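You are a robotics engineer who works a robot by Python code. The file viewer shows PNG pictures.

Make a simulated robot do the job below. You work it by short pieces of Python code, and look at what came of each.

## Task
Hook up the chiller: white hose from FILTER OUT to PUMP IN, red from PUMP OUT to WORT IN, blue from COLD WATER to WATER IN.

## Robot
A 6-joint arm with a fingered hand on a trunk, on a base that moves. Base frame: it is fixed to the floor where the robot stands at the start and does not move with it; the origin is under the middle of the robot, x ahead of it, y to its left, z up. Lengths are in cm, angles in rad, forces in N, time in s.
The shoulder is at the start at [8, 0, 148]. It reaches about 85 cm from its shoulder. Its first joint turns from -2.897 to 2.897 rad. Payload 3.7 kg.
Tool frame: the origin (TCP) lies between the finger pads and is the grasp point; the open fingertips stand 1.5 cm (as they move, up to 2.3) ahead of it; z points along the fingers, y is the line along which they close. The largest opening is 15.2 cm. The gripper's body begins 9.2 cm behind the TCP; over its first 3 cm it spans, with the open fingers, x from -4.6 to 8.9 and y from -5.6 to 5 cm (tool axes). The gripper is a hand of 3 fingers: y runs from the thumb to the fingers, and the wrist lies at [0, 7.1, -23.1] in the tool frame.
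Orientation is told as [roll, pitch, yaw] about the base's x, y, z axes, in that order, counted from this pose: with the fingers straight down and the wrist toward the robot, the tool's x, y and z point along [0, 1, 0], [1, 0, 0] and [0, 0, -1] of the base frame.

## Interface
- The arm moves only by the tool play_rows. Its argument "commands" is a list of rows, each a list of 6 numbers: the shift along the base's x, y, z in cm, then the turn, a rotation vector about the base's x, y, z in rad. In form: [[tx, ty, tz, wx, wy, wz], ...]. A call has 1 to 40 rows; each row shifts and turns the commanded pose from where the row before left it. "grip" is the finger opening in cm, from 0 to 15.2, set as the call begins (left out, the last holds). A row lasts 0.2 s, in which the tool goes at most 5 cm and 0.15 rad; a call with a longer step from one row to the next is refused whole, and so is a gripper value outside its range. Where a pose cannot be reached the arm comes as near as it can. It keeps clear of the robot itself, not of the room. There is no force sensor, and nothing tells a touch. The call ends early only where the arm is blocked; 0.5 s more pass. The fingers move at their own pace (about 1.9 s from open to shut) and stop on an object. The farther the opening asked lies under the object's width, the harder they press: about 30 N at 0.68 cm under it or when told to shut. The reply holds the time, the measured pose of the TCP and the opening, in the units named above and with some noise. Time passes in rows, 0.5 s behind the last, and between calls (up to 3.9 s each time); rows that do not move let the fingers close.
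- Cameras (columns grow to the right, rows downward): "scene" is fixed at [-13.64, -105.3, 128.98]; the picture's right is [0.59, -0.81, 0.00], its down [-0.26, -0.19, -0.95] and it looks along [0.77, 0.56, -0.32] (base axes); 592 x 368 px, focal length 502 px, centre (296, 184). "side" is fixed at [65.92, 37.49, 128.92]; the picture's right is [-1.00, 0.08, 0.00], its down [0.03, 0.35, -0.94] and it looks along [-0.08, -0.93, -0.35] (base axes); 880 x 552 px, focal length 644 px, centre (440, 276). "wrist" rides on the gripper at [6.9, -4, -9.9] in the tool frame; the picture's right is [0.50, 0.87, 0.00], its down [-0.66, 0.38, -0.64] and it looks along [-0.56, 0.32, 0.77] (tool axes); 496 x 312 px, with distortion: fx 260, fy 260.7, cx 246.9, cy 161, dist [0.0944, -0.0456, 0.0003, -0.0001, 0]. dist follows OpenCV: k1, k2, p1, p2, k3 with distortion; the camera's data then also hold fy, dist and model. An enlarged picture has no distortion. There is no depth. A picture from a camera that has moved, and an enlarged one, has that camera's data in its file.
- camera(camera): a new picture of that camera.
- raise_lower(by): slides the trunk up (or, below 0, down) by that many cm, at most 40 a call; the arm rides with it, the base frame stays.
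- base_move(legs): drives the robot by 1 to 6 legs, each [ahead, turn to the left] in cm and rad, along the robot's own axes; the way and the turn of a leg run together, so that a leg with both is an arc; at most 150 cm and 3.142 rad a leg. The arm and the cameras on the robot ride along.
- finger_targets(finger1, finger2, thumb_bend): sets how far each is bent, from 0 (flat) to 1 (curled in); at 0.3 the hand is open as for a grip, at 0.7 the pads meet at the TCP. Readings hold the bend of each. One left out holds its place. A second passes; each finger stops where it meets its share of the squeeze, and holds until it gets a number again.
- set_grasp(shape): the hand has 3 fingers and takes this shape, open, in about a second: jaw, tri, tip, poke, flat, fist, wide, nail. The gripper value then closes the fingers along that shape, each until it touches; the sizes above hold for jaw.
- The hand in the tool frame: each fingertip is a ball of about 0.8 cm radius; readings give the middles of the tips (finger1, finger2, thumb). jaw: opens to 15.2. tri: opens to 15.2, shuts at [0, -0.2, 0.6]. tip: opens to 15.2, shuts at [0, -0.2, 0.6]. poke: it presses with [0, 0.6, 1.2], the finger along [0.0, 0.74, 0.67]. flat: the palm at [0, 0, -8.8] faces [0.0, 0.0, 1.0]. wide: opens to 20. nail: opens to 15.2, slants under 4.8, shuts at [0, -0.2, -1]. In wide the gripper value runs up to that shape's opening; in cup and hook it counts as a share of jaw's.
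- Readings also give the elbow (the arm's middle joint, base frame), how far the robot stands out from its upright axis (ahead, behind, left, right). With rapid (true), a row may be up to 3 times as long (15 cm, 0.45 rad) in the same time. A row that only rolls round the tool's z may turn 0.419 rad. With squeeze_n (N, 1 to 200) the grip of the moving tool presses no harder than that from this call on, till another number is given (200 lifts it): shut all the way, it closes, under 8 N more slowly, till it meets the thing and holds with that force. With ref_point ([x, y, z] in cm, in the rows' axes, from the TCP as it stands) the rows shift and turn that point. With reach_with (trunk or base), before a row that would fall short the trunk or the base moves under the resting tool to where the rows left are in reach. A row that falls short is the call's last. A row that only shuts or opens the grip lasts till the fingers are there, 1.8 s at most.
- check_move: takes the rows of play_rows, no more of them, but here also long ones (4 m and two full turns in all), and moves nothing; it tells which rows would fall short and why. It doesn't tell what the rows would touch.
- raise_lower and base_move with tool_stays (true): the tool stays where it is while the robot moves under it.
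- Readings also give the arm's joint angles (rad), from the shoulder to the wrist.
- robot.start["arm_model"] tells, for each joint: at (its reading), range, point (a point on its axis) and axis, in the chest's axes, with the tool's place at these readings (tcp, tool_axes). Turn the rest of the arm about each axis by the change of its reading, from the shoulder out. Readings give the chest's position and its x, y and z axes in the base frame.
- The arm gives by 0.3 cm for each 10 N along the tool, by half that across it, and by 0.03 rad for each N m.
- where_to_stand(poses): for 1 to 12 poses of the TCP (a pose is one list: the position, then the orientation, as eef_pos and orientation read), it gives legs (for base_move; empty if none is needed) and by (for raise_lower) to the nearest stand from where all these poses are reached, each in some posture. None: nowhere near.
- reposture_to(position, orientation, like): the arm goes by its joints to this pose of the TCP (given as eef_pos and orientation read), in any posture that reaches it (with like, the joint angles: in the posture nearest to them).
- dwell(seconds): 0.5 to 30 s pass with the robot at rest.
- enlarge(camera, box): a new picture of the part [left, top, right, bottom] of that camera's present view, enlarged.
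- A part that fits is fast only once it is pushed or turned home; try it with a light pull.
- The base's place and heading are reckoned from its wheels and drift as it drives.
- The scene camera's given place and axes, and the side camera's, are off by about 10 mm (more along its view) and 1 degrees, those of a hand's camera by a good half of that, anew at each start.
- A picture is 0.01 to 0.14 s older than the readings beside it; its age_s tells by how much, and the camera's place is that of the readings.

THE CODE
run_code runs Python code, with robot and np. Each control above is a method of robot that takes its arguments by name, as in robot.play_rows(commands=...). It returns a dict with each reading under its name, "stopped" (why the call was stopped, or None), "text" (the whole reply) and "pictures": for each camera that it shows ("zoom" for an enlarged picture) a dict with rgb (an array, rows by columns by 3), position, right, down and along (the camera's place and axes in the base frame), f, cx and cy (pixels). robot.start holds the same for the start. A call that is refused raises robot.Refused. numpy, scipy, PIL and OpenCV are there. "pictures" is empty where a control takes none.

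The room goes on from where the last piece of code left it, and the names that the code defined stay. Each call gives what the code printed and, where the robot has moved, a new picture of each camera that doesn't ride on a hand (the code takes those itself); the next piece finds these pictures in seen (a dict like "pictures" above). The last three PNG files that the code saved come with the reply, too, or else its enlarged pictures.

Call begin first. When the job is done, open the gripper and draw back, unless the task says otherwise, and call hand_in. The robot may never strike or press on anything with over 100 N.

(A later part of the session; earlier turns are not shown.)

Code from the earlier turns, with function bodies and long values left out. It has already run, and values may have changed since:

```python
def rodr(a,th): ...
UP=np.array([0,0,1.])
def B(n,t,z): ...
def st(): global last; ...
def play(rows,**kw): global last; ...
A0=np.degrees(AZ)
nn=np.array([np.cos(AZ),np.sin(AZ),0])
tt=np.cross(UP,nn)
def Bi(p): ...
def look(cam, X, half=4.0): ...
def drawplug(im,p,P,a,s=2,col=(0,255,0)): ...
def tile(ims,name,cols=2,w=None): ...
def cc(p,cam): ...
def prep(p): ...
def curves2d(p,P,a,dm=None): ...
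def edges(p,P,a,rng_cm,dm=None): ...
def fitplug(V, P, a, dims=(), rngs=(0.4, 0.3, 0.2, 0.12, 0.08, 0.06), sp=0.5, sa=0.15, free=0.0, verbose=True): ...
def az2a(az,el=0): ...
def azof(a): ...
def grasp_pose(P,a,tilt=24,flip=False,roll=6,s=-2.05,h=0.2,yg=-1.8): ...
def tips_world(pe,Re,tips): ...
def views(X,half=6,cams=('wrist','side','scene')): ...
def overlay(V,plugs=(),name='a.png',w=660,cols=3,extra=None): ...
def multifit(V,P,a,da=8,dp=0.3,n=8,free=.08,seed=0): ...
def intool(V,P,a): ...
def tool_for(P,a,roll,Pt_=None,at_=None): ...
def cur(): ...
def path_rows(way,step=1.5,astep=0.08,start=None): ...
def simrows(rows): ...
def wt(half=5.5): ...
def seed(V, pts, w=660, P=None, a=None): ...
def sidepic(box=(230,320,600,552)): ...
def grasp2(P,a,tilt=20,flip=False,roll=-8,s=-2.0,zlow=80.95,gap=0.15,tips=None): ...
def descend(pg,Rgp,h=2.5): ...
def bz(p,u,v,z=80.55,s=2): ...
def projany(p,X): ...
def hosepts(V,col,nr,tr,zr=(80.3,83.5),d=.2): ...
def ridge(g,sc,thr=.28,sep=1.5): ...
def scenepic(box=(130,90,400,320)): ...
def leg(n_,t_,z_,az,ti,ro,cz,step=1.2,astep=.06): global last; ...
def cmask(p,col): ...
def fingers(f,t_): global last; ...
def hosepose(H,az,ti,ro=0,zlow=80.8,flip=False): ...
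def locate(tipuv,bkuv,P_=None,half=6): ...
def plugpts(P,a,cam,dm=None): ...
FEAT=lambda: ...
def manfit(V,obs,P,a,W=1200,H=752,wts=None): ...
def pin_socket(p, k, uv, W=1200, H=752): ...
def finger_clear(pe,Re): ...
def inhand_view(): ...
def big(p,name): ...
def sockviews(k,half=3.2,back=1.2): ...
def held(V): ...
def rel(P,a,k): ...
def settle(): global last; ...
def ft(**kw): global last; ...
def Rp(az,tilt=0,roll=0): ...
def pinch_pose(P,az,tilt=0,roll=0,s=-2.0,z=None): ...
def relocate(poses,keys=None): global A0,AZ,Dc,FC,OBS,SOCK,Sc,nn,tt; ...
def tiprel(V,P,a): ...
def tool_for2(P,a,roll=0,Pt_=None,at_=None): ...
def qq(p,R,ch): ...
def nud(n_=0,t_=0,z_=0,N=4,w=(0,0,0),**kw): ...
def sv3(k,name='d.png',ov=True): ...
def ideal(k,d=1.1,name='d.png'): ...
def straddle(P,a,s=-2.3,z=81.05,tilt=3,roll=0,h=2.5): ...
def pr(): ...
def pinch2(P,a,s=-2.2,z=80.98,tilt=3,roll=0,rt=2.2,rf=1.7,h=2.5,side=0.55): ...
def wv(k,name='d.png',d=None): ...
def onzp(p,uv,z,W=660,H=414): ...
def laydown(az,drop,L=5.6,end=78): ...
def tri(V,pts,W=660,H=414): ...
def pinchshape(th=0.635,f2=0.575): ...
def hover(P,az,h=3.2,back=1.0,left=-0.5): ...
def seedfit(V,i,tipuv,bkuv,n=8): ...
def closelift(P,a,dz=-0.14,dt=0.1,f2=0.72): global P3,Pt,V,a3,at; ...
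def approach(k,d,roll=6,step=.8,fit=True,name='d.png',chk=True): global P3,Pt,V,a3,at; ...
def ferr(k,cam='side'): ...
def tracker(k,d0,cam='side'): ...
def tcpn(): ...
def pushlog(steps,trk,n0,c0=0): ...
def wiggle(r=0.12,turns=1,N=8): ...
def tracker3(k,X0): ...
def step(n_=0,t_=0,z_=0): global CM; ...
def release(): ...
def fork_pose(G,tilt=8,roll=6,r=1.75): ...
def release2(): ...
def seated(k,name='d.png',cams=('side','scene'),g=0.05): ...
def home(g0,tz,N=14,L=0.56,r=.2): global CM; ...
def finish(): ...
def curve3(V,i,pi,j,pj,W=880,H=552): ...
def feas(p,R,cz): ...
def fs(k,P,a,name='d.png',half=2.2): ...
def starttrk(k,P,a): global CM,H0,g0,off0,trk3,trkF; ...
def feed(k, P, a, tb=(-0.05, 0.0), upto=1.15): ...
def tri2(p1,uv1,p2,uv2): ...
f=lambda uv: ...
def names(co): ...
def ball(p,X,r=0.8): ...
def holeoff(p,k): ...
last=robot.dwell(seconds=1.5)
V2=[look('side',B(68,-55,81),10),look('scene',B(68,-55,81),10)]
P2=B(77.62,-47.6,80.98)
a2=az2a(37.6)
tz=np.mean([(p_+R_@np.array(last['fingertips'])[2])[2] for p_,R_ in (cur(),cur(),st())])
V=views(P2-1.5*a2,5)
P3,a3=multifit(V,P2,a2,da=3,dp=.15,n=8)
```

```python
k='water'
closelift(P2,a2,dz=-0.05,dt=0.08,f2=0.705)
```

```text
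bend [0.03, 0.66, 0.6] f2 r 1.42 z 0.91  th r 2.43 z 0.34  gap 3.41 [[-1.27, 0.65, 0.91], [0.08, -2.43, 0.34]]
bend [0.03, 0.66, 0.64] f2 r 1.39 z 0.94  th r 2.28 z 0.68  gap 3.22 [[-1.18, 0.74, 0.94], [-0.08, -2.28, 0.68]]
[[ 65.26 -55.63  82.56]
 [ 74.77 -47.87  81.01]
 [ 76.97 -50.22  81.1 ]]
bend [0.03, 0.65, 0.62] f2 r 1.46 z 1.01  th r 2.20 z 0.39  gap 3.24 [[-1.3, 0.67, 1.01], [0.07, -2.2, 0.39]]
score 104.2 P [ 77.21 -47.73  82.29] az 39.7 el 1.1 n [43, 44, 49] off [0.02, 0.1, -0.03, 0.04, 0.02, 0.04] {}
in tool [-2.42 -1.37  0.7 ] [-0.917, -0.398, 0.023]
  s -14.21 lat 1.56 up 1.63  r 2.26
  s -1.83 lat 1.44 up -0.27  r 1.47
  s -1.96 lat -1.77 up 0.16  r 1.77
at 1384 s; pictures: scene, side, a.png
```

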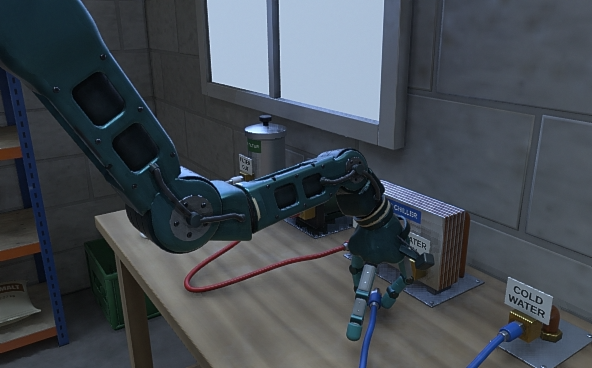

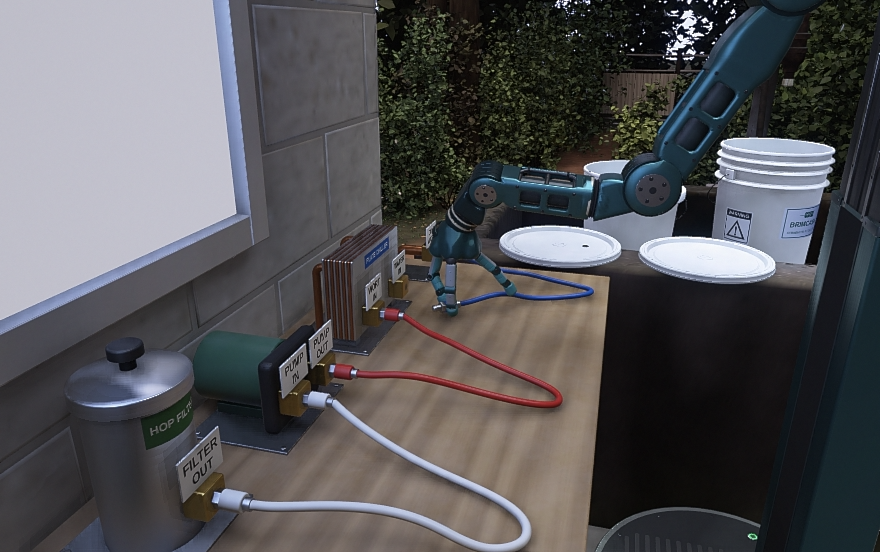

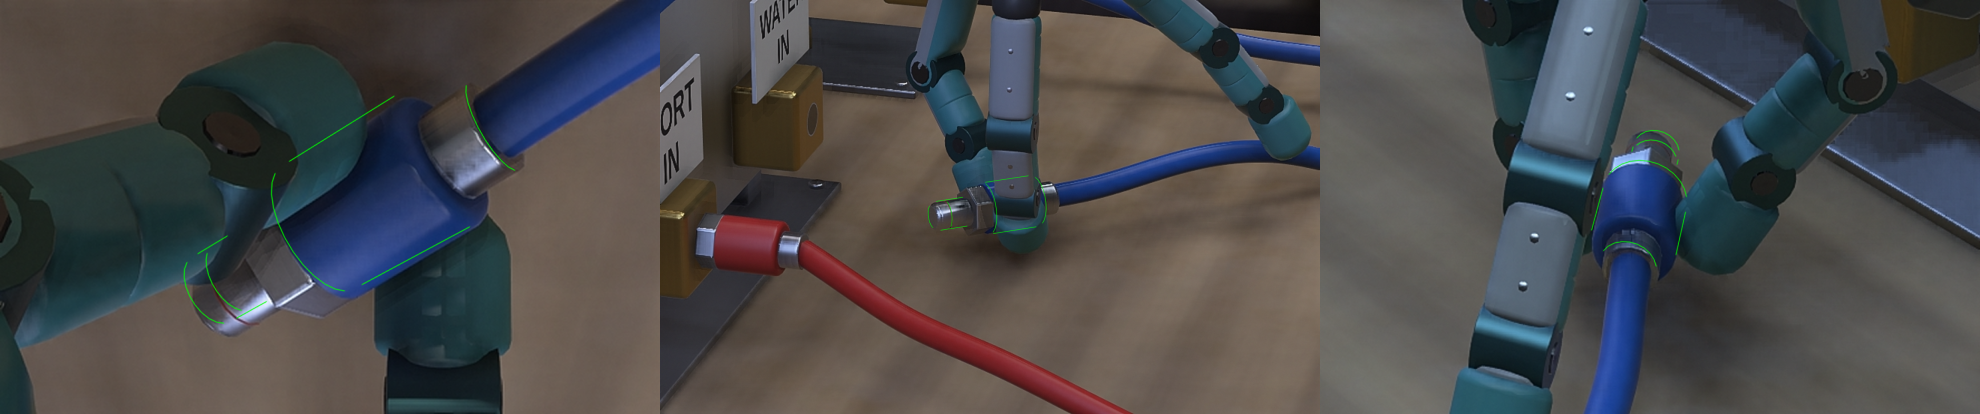

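```python
nud(0,0,2,3);pr()
last=robot.raise_lower(by=-5,tool_stays=True);pr()
print(last['chest'] if 'chest' in last else [k_ for k_ in last])
approach(k,5.0,name='a.png')
print(simrows([[*(nn*.5),0,0,0]]*13))
```

```text
bend [0.03, 0.65, 0.62] f2 r 1.46 z 1.01  th r 2.20 z 0.39  gap 3.24 [[-1.3, 0.67, 1.01], [0.07, -2.2, 0.39]]
bend [0.03, 0.65, 0.62] f2 r 1.46 z 1.01  th r 2.20 z 0.39  gap 3.24 [[-1.3, 0.67, 1.01], [0.07, -2.2, 0.39]]
['stopped', 'text', 'time', 'eef_pos', 'orientation', 'gripper_width', 'shape', 'bend', 'fingertips', 'joint angles', 'elbow', 'trunk travel left (down, up)', 'robot x, y, heading', 'stands out', 'chest position', 'chest axes', 'pictures']
sim ok: rows 28 min margin 0.39 elbow z 103.0 q [-0.14  0.72  0.98 -0.57 -1.48 -1.84]
bend [0.03, 0.65, 0.62] f2 r 1.46 z 1.01  th r 2.20 z 0.39  gap 3.24 [[-1.3, 0.67, 1.01], [0.07, -2.2, 0.39]]
score 53.4 P [ 78.95 -48.12  85.65] az 0.2 el 2.5 n [24, 19, 19] off [-0.04, 0.0, 0.07, 0.01, 0.01, -0.01] {}
nut [-5.07 -0.05  0.14] tip [-3.47 -0.04  0.21] az 0.2 el 2.5
in tool [-2.45 -1.34  0.64] [-0.921, -0.39, -0.019]
sim ok: rows 13 min margin 0.40 elbow z 106.1 q [-0.14  0.79  0.84 -0.57 -1.42 -1.8 ]
True
at 1391 s; pictures: scene, side, a.png
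```

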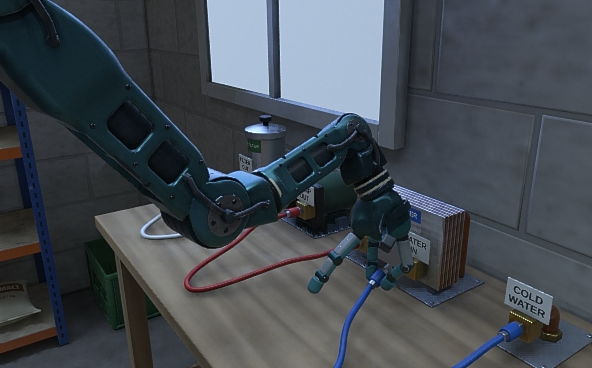

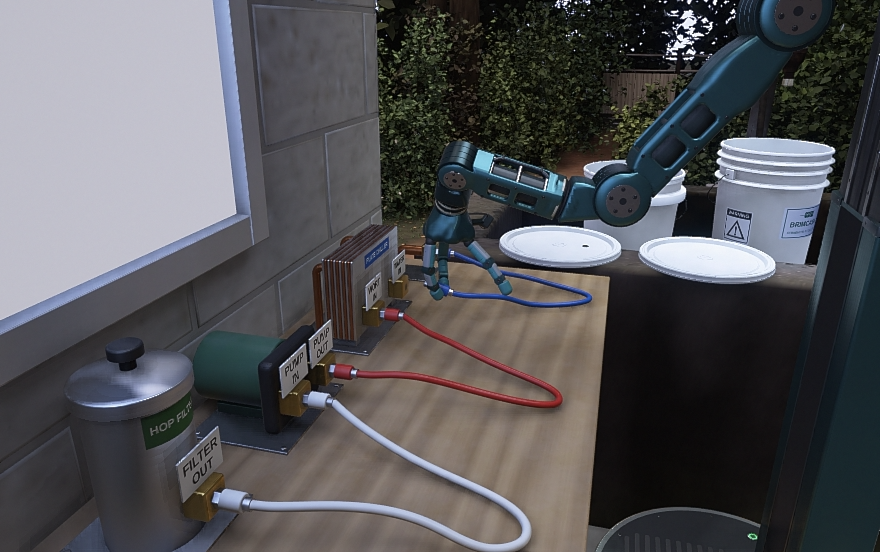

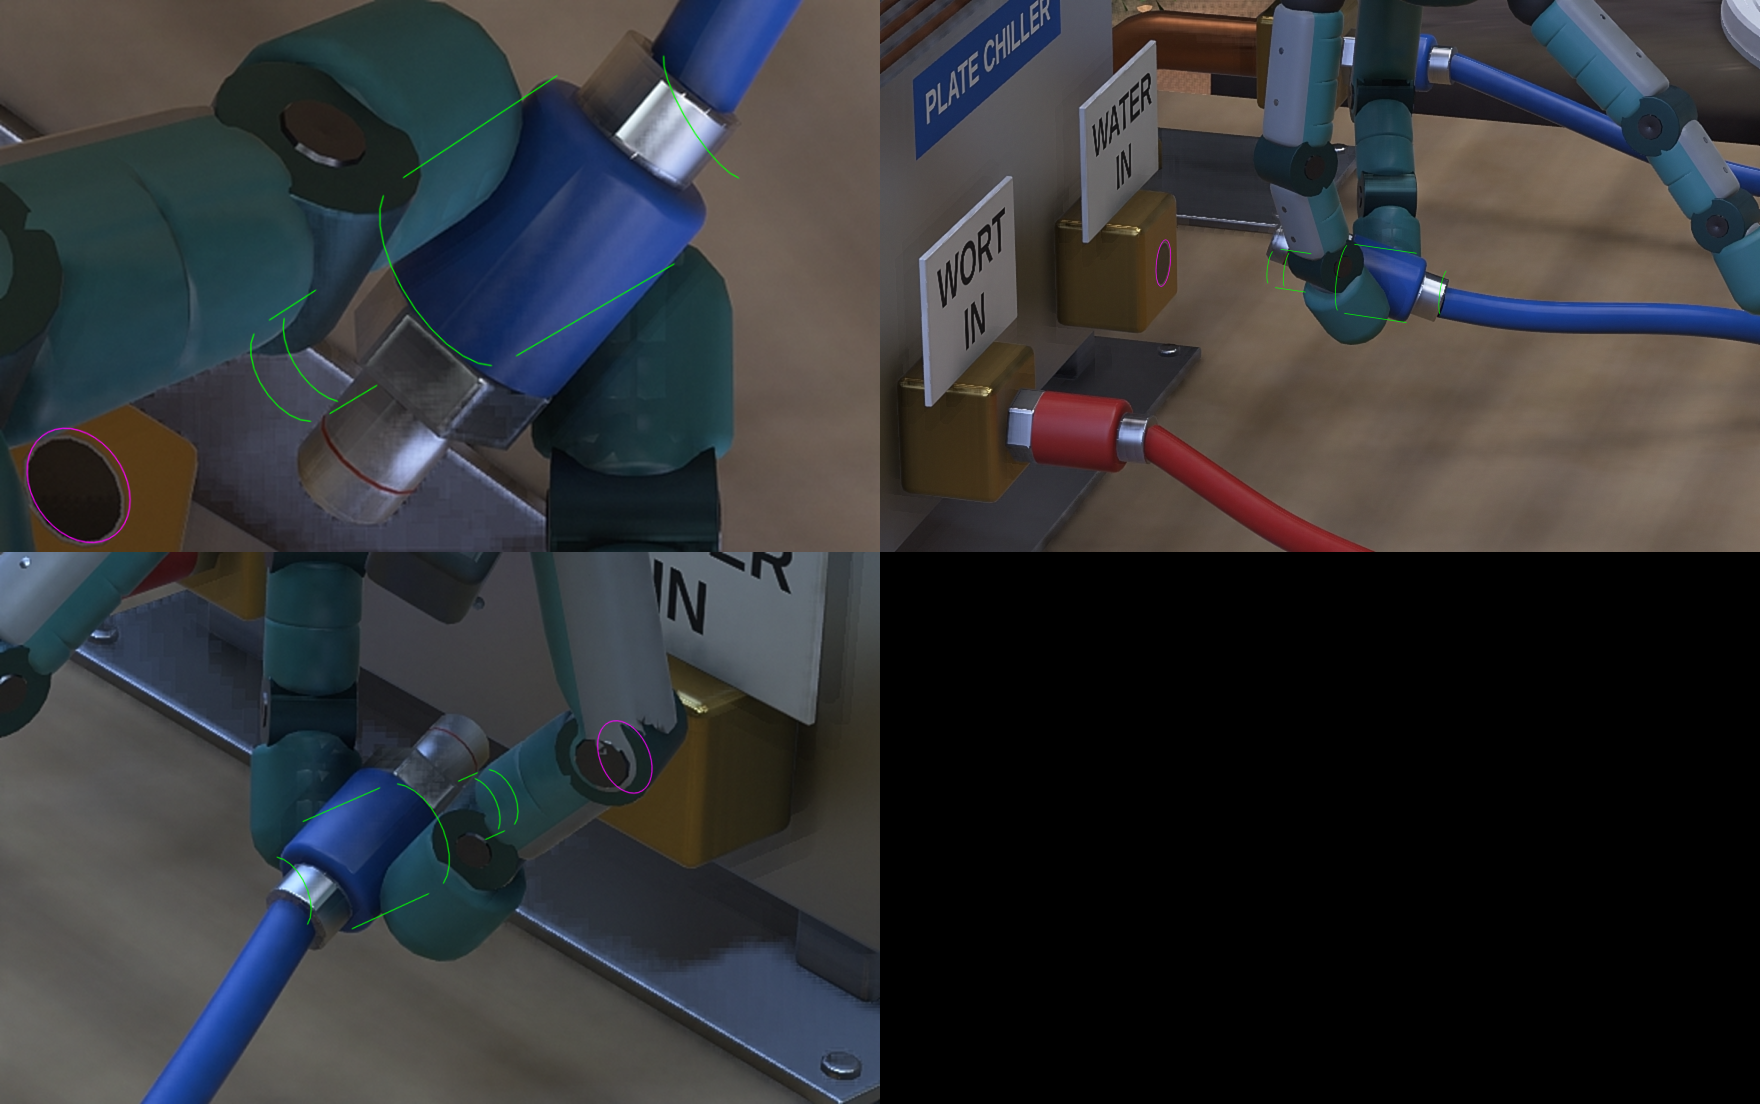

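```python
def ray_(p,u,v):
    d=np.array(p['along'])+np.array(p['right'])*(u-p['cx'])/p['f']+np.array(p['down'])*(v-p['cy'])/p['f'];return np.array(p['position'],float),d/np.linalg.norm(d)
def tri_(L):
    A=np.zeros((3,3));b=np.zeros(3)
    for p,(u,v) in L:
        s=p['rgb'].shape[1]/880;o,d=ray_(p,u*s,v*s);M=np.eye(3)-np.outer(d,d);A+=M;b+=M@o
    return np.linalg.solve(A,b)
tipX=tri_([(V[0],(352,470)),(V[1],(1278-880,243)),(V[2],(464,738-552))])
endX=tri_([(V[0],(688,75)),(V[1],(1444-880,298)),(V[2],(300,910-552))])
print(Bi(tipX),Bi(endX),np.linalg.norm(tipX-endX))
a0=(tipX-endX)/np.linalg.norm(tipX-endX);P0=tipX-1.6*a0
P3,a3=multifit(V,P0,a0,da=5,dp=.25,n=12);rel(P3,a3,k);Pt,at=intool(V,P3,a3);tiprel(V,P3,a3)
overlay(V,[(P3,a3)],'a.png',w=880,cols=2)
```

```text
[ 80.09 -47.47  86.81] [ 75.04 -48.43  85.17] 5.404832346319577
score 115.9 P [ 78.79 -47.72  86.39] az 10.0 el 19.2 n [56, 34, 49] off [0.02, 0.07, -0.05, -0.02, -0.04, 0.05] {}
nut [-5.23  0.35  0.88] tip [-3.75  0.62  1.4 ] az 10.0 el 19.2
in tool [-2.5  -0.85 -0.06] [-0.939, -0.19, -0.288]
  s -12.60 lat 3.51 up 5.34  r 6.39
  s -1.73 lat 1.31 up -0.46  r 1.38
  s -2.29 lat -1.85 up 0.03  r 1.85
at 1391 s; pictures: a.png
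```

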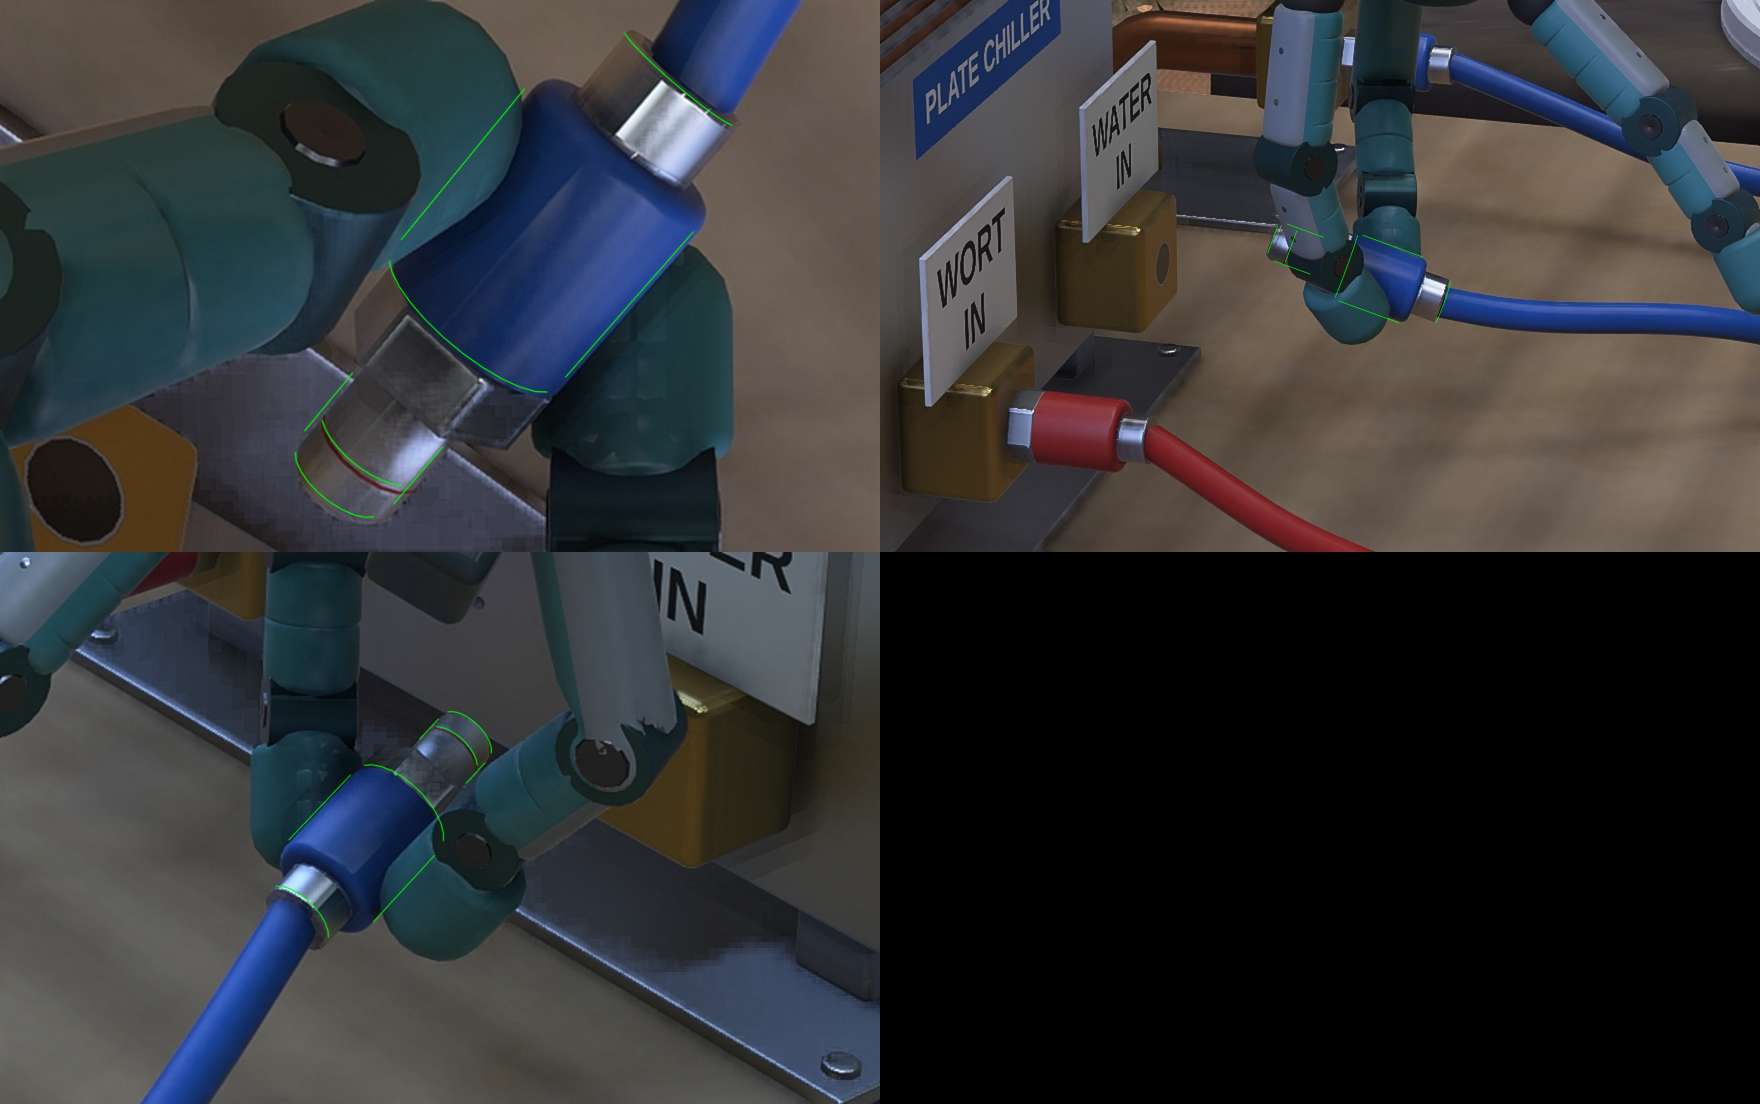

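```python
pe,Re=cur();tp=np.array(last['fingertips'])
M=pe+Re@(tp[1]+tp[2])/2
print('tips',tips_world(pe,Re,tp))
# yaw -10 about the pinch, tilt back 4 deg
lf=np.cross(UP,az2a(0))
Rn=rodr(lf,-np.radians(4))@rodr(UP,-np.radians(10))@Re
l=Rn@(tp[1]-tp[2]);print('pinch line slope',np.degrees(np.arcsin(l[2]/np.linalg.norm(l))))
Rn=rodr(nn,-np.arcsin(l[2]/np.linalg.norm(l))*0.8)@Rn
l=Rn@(tp[1]-tp[2]);print('pinch line slope',np.degrees(np.arcsin(l[2]/np.linalg.norm(l))))
Mn=B(74.5,-48.1,82.6);pn=Mn-Rn@(tp[1]+tp[2])/2
print(tips_world(pn,Rn,tp))
rows=path_rows([(pn,Rn)],step=.5,astep=.03)
print(simrows(rows+[[0,0,-.4,0,0,0]]*5))
```

```text
tips [[ 64.74 -46.65  87.27]
 [ 77.11 -46.71  85.36]
 [ 76.98 -49.93  85.65]]
pinch line slope -4.133802711669659
pinch line slope -0.9079593006904159
[[ 62.57 -44.37  83.75]
 [ 74.86 -46.52  82.57]
 [ 74.14 -49.68  82.63]]
sim ok: rows 13 min margin 0.37 elbow z 103.3 q [-0.15  0.41  1.35 -0.56 -1.57 -1.66]
True
at 1393 s; pictures: none, as the robot has not moved
```

```python
Rn=rodr(lf,-np.radians(2))@Rn;pn=Mn-Rn@(tp[1]+tp[2])/2
print(tips_world(pn,Rn,tp))
rows=path_rows([(pn,Rn)],step=.4,astep=.02)
play(rows);pr()
pe,Re=cur();X=pe+Re@Pt
V=views(X-1.5*nn,4.5)
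P3,a3=held(V);P3,a3=multifit(V,P3,a3,da=8,dp=.25,n=12);rel(P3,a3,k);Pt,at=intool(V,P3,a3);tiprel(V,P3,a3)
print(tips_world(pe,Re,np.array(last['fingertips'])))
overlay(V,[(P3,a3)],'a.png',w=880,cols=2)
```

```text
[[ 62.54 -44.37  83.33]
 [ 74.86 -46.52  82.59]
 [ 74.14 -49.68  82.61]]
bend [0.03, 0.73, 0.63] f2 r -0.01 z 0.38  th r 2.23 z 0.57  gap 2.23 [[0.01, -0.01, 0.38], [0.02, -2.23, 0.57]]
score 27.6 P [ 76.43 -48.13  83.55] az 11.1 el 37.4 n [22, 14, 0] off [0.02, -0.03, -0.02, -0.05, 0.0, 0.0] {}
nut [-7.59 -0.06 -1.96] tip [-6.35  0.19 -0.99] az 11.1 el 37.4
in tool [-2.72 -1.27  0.15] [-0.891, 0.024, -0.454]
  s -10.49 lat 6.37 up 7.79  r 10.06
  s -2.51 lat 1.18 up 1.19  r 1.68
  s -2.66 lat -1.00 up 0.75  r 1.25
[[ 62.38 -44.4   83.35]
 [ 73.54 -47.5   82.97]
 [ 74.11 -49.61  82.53]]
at 1396 s; pictures: scene, side, a.png
```

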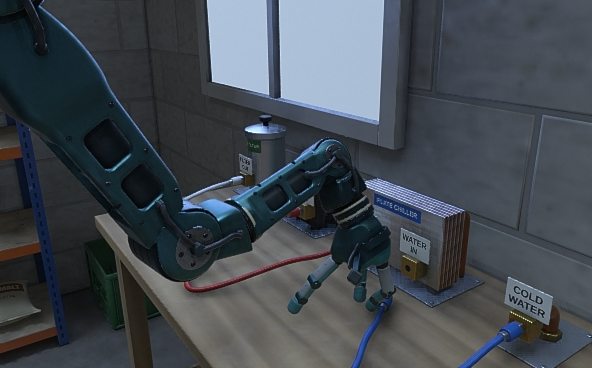

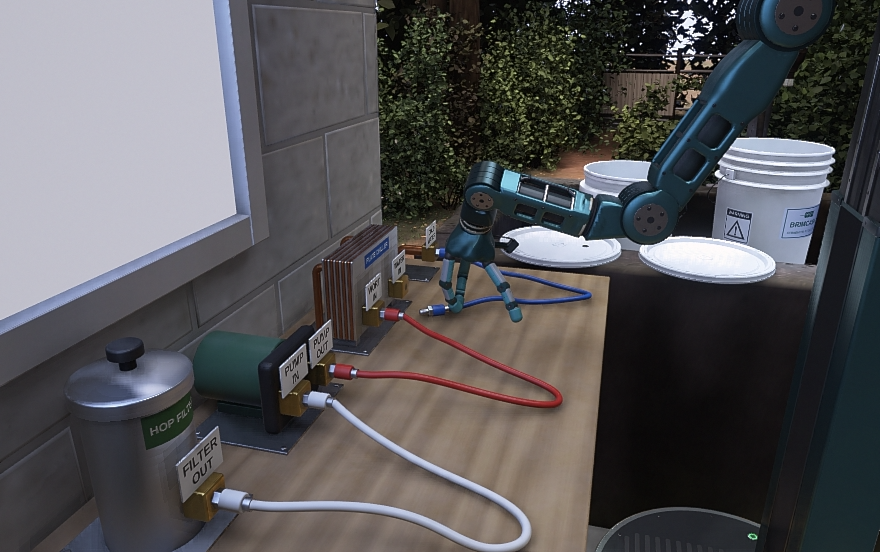

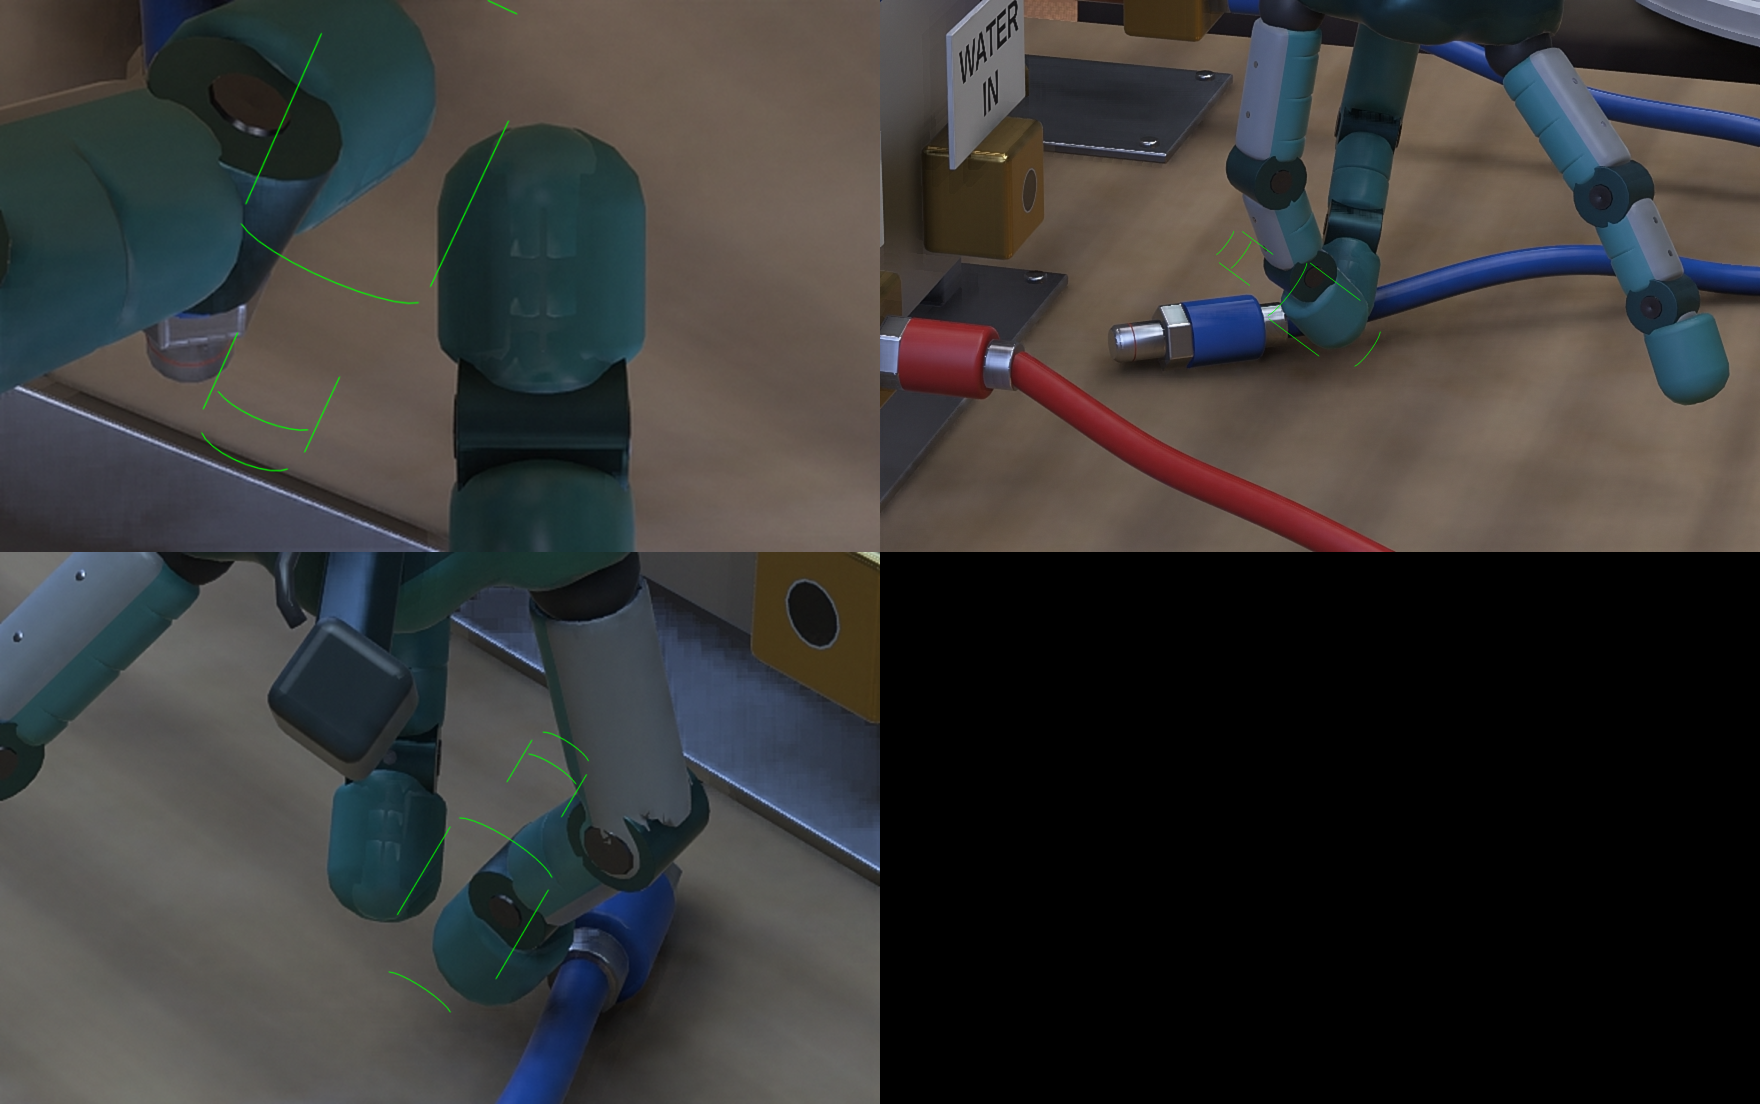

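```python
nud(0,0,4,4);pinchshape()
V=views(B(77,-48,81),6)
V2=[look('side',B(64,-58,81),22),look('scene',B(64,-58,81),22)]
overlay(V,[],'a.png');overlay(V2,[],'b.png',w=880,cols=2)
```

```text
bend [0.03, 0.57, 0.63] f2 r 3.43 z 0.61  th r 2.19 z 0.60  gap 4.91 [[-2.96, 1.74, 0.61], [-0.01, -2.19, 0.6]]
at 1401 s; pictures: scene, side, a.png, b.png
```

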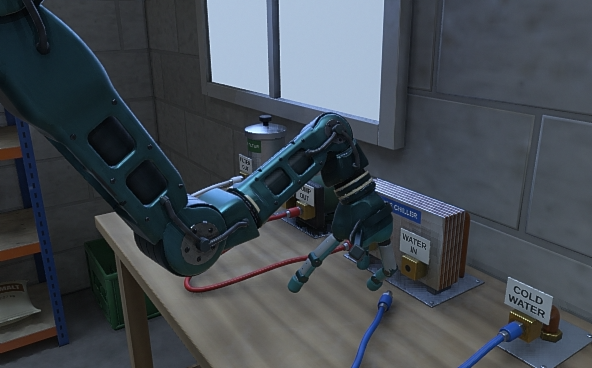

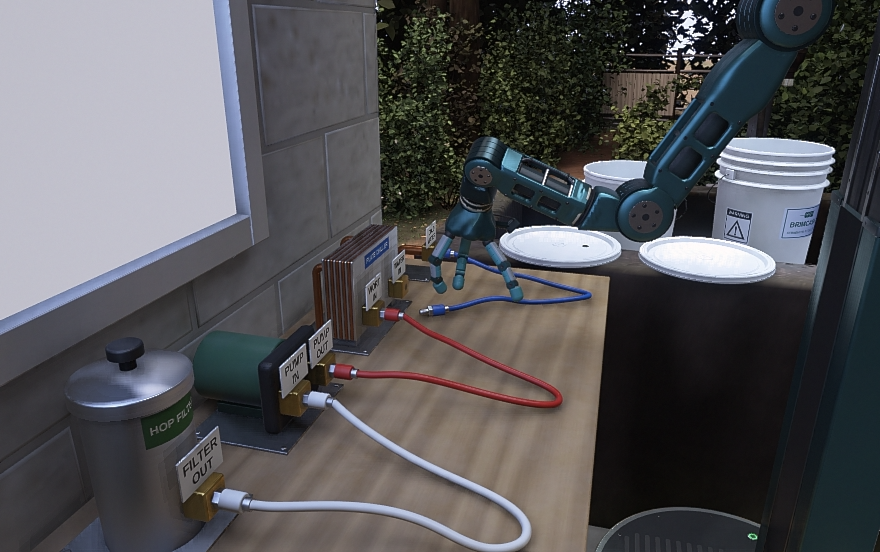

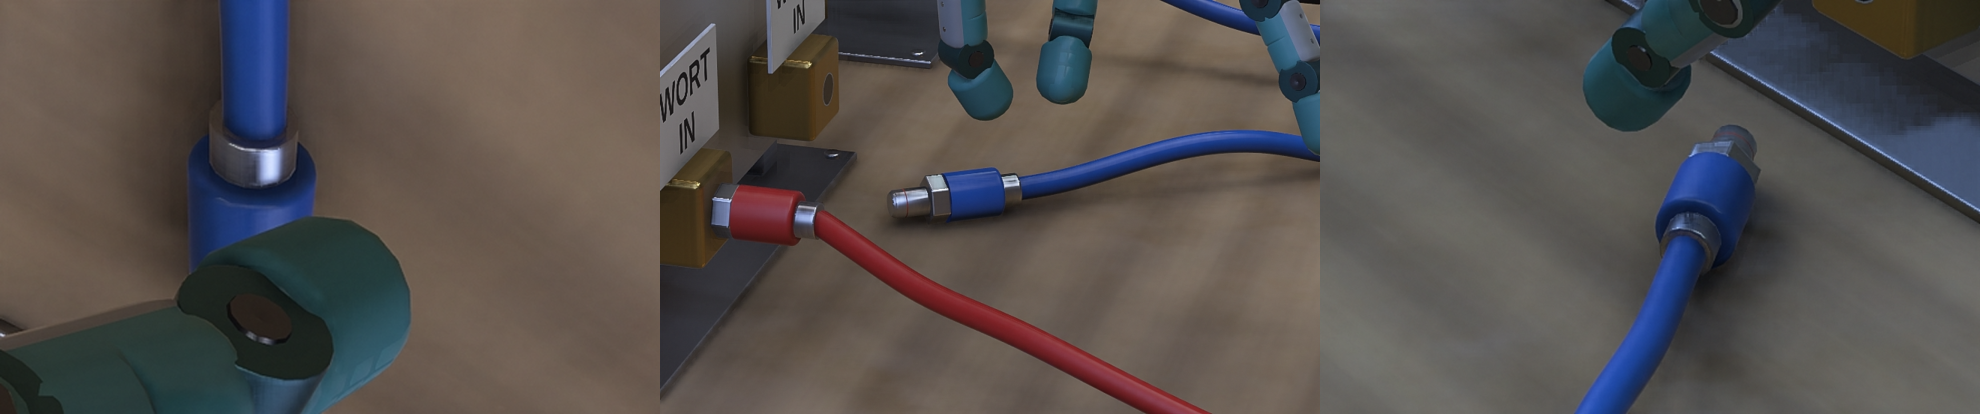

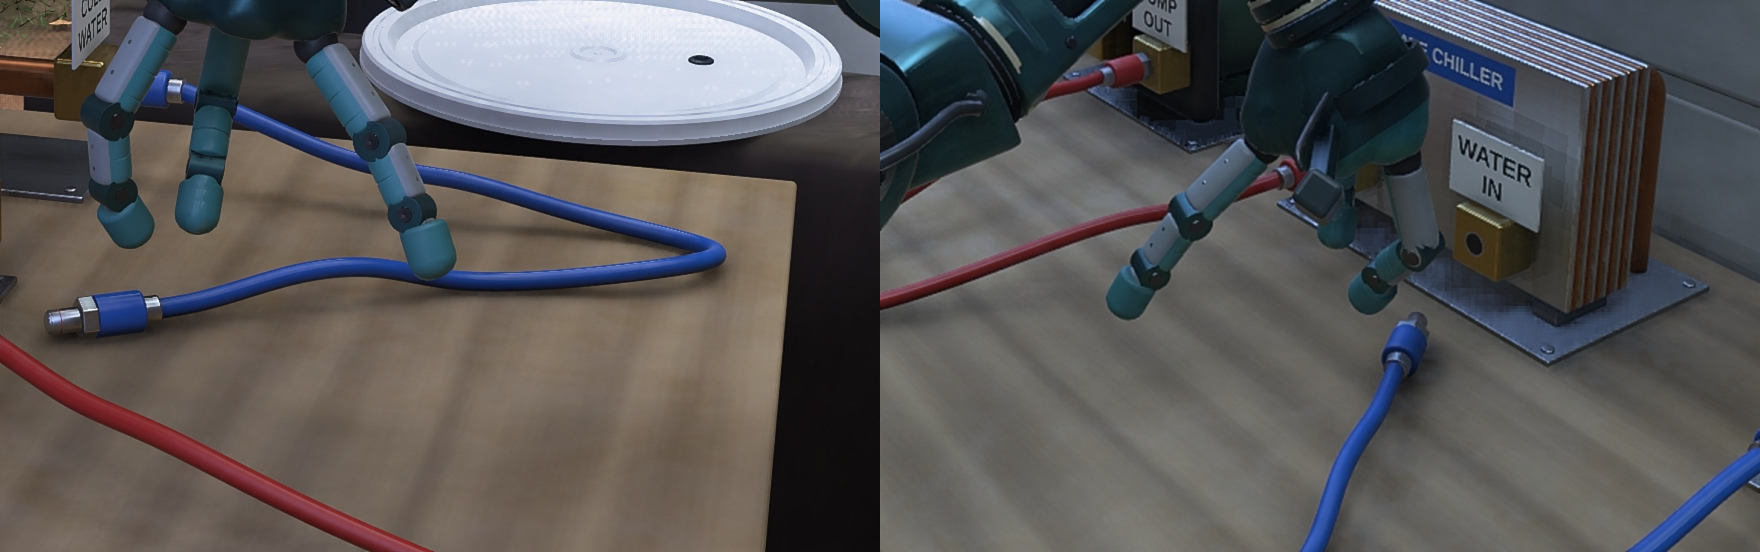

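```python
P2,a2=seedfit(V,1,(890,203),(1020,187));print(Bi(P2),azof(a2)-A0)
overlay(V,[(P2,a2)],'a.png')
C=curve3(V2,1,[(1392,380),(1378,408),(1357,435),(1340,468),(1330,505),(1315,545)],0,[(163,307),(210,298),(260,283),(310,269),(355,266),(400,271),(460,280),(520,282),(580,278),(650,270),(700,263),(718,255)])
for uv in [(460,280),(520,282),(580,278),(650,270),(700,263),(718,254),(690,240),(640,228),(560,208),(480,185)]:
    print(Bi(onzp(V2[0],uv,80.5,880,552)))
```

```text
score 169.3 P [ 79.84 -47.7   80.9 ] az 32.8 el 0.8 n [39, 83, 89] off [-0.03, -0.01, 0.15, -0.19, -0.02, 0.06] {}
[ 79.84 -47.7   80.9 ] 32.79387214629618
[ 75.37 -50.76  81.12] e 0.01
[ 72.45 -52.77  81.61] e 0.01
[ 69.38 -54.52  82.21] e 0.02
[ 67.11 -55.81  81.99] e 0.00
[ 65.38 -57.09  81.41] e 0.03
[ 63.46 -58.26  80.78] e 0.02
[ 63.12 -58.97  80.5 ]
[ 60.2  -59.53  80.5 ]
[ 57.37 -60.87  80.5 ]
[ 54.08 -62.91  80.5 ]
[ 51.71 -64.56  80.5 ]
[ 50.89 -66.06  80.5 ]
[ 52.4  -67.65  80.5 ]
[ 55.05 -68.67  80.5 ]
[ 59.43 -70.48  80.5 ]
[ 64.05 -72.84  80.5 ]
at 1401 s; pictures: a.png
```

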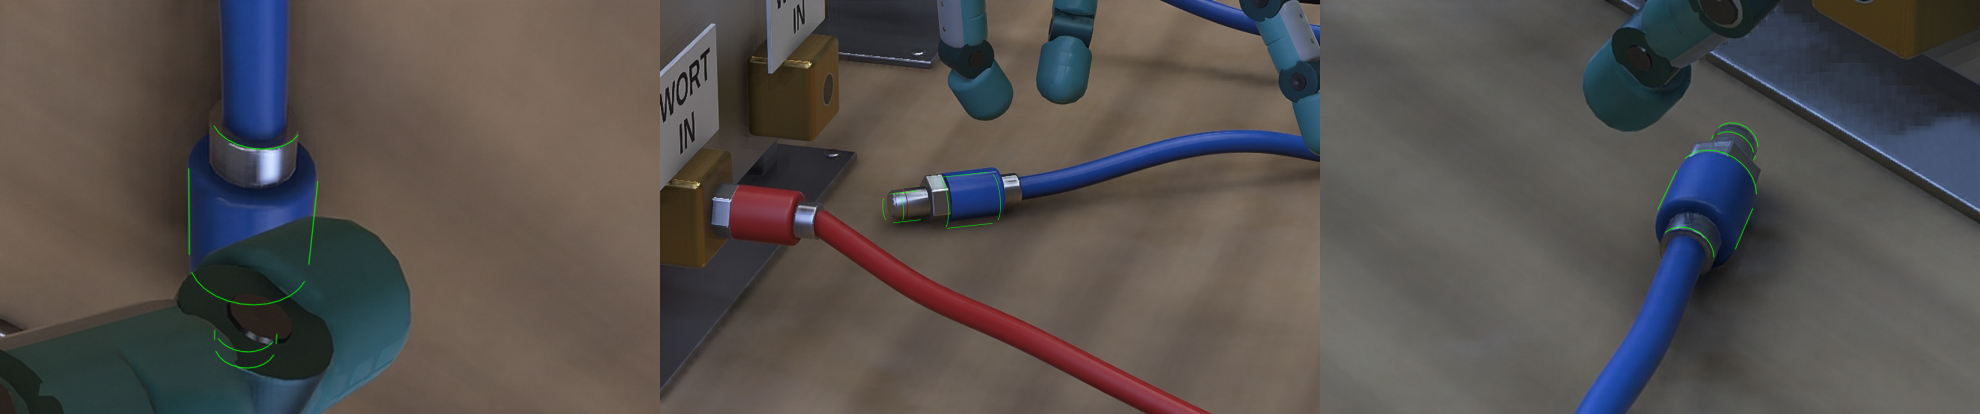

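```python
tp=np.array(last['fingertips'])
Rh=Rp(12,2,2)
TH=B(62.5,-61.6,80.95)
ph=TH-Rh@tp[2]
print(tips_world(ph,Rh,tp))
rows=path_rows([(ph+4.5*UP,Rh)],step=1.5,astep=.06)
rest=[[0,0,-.9,0,0,0]]*5+[[*(tt*1.0),0,0,0]]*12
if simrows(rows+rest):
    play(rows,squeeze_n=16)
    pe,Re=cur();print(tips_world(pe,Re,np.array(last['fingertips'])))
    V=views(B(62,-59,82),7);overlay(V,[],'a.png')
```

```text
[[ 49.74 -62.37  82.35]
 [ 62.06 -56.71  81.13]
 [ 62.5  -61.6   80.95]]
sim ok: rows 29 min margin 0.30 elbow z 99.0 q [-0.25  0.02  1.9  -0.57 -1.51 -2.13]
[[ 49.83 -62.34  86.81]
 [ 62.17 -56.7   85.57]
 [ 62.59 -61.6   85.39]]
at 1404 s; pictures: scene, side, a.png
```

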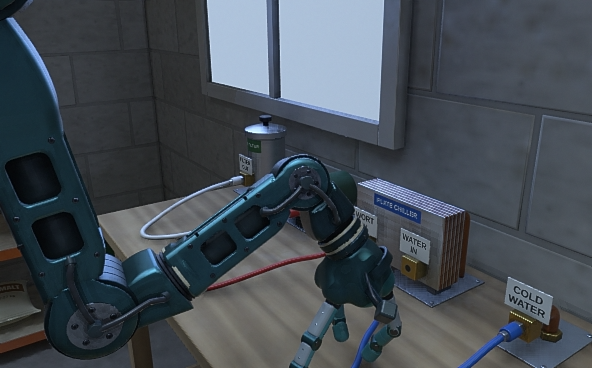

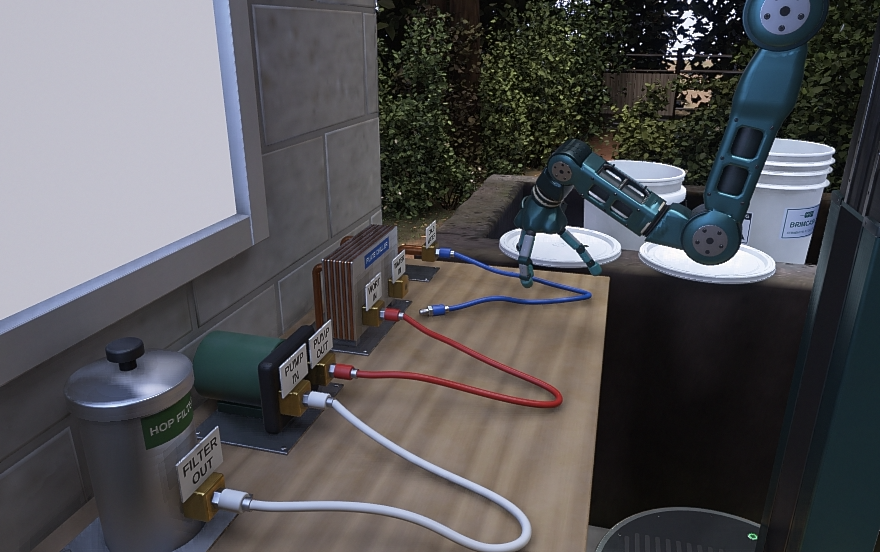

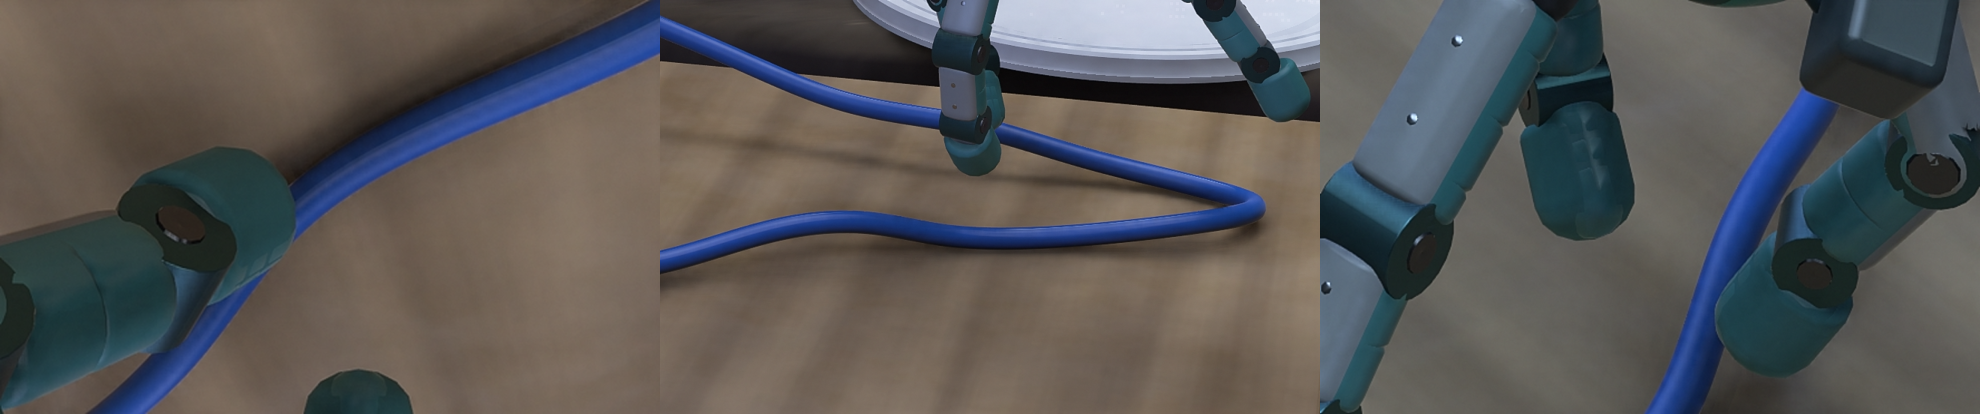

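```python
nud(0,0,-4.45,6)
pe,Re=cur();print(tips_world(pe,Re,np.array(last['fingertips'])))
nud(0,11,0,14);robot.dwell(seconds=.5)
pe,Re=cur();print(tips_world(pe,Re,np.array(last['fingertips'])))
V2=[look('side',B(64,-56,81),22),look('scene',B(64,-56,81),22)]
overlay(V2,[],'b.png',w=880,cols=2)
```

```text
[[ 49.97 -62.22  82.42]
 [ 62.31 -56.58  81.18]
 [ 62.67 -61.34  81.  ]]
[[ 49.8  -51.29  82.49]
 [ 62.15 -45.68  81.26]
 [ 62.63 -50.59  81.05]]
at 1409 s; pictures: scene, side, b.png
```

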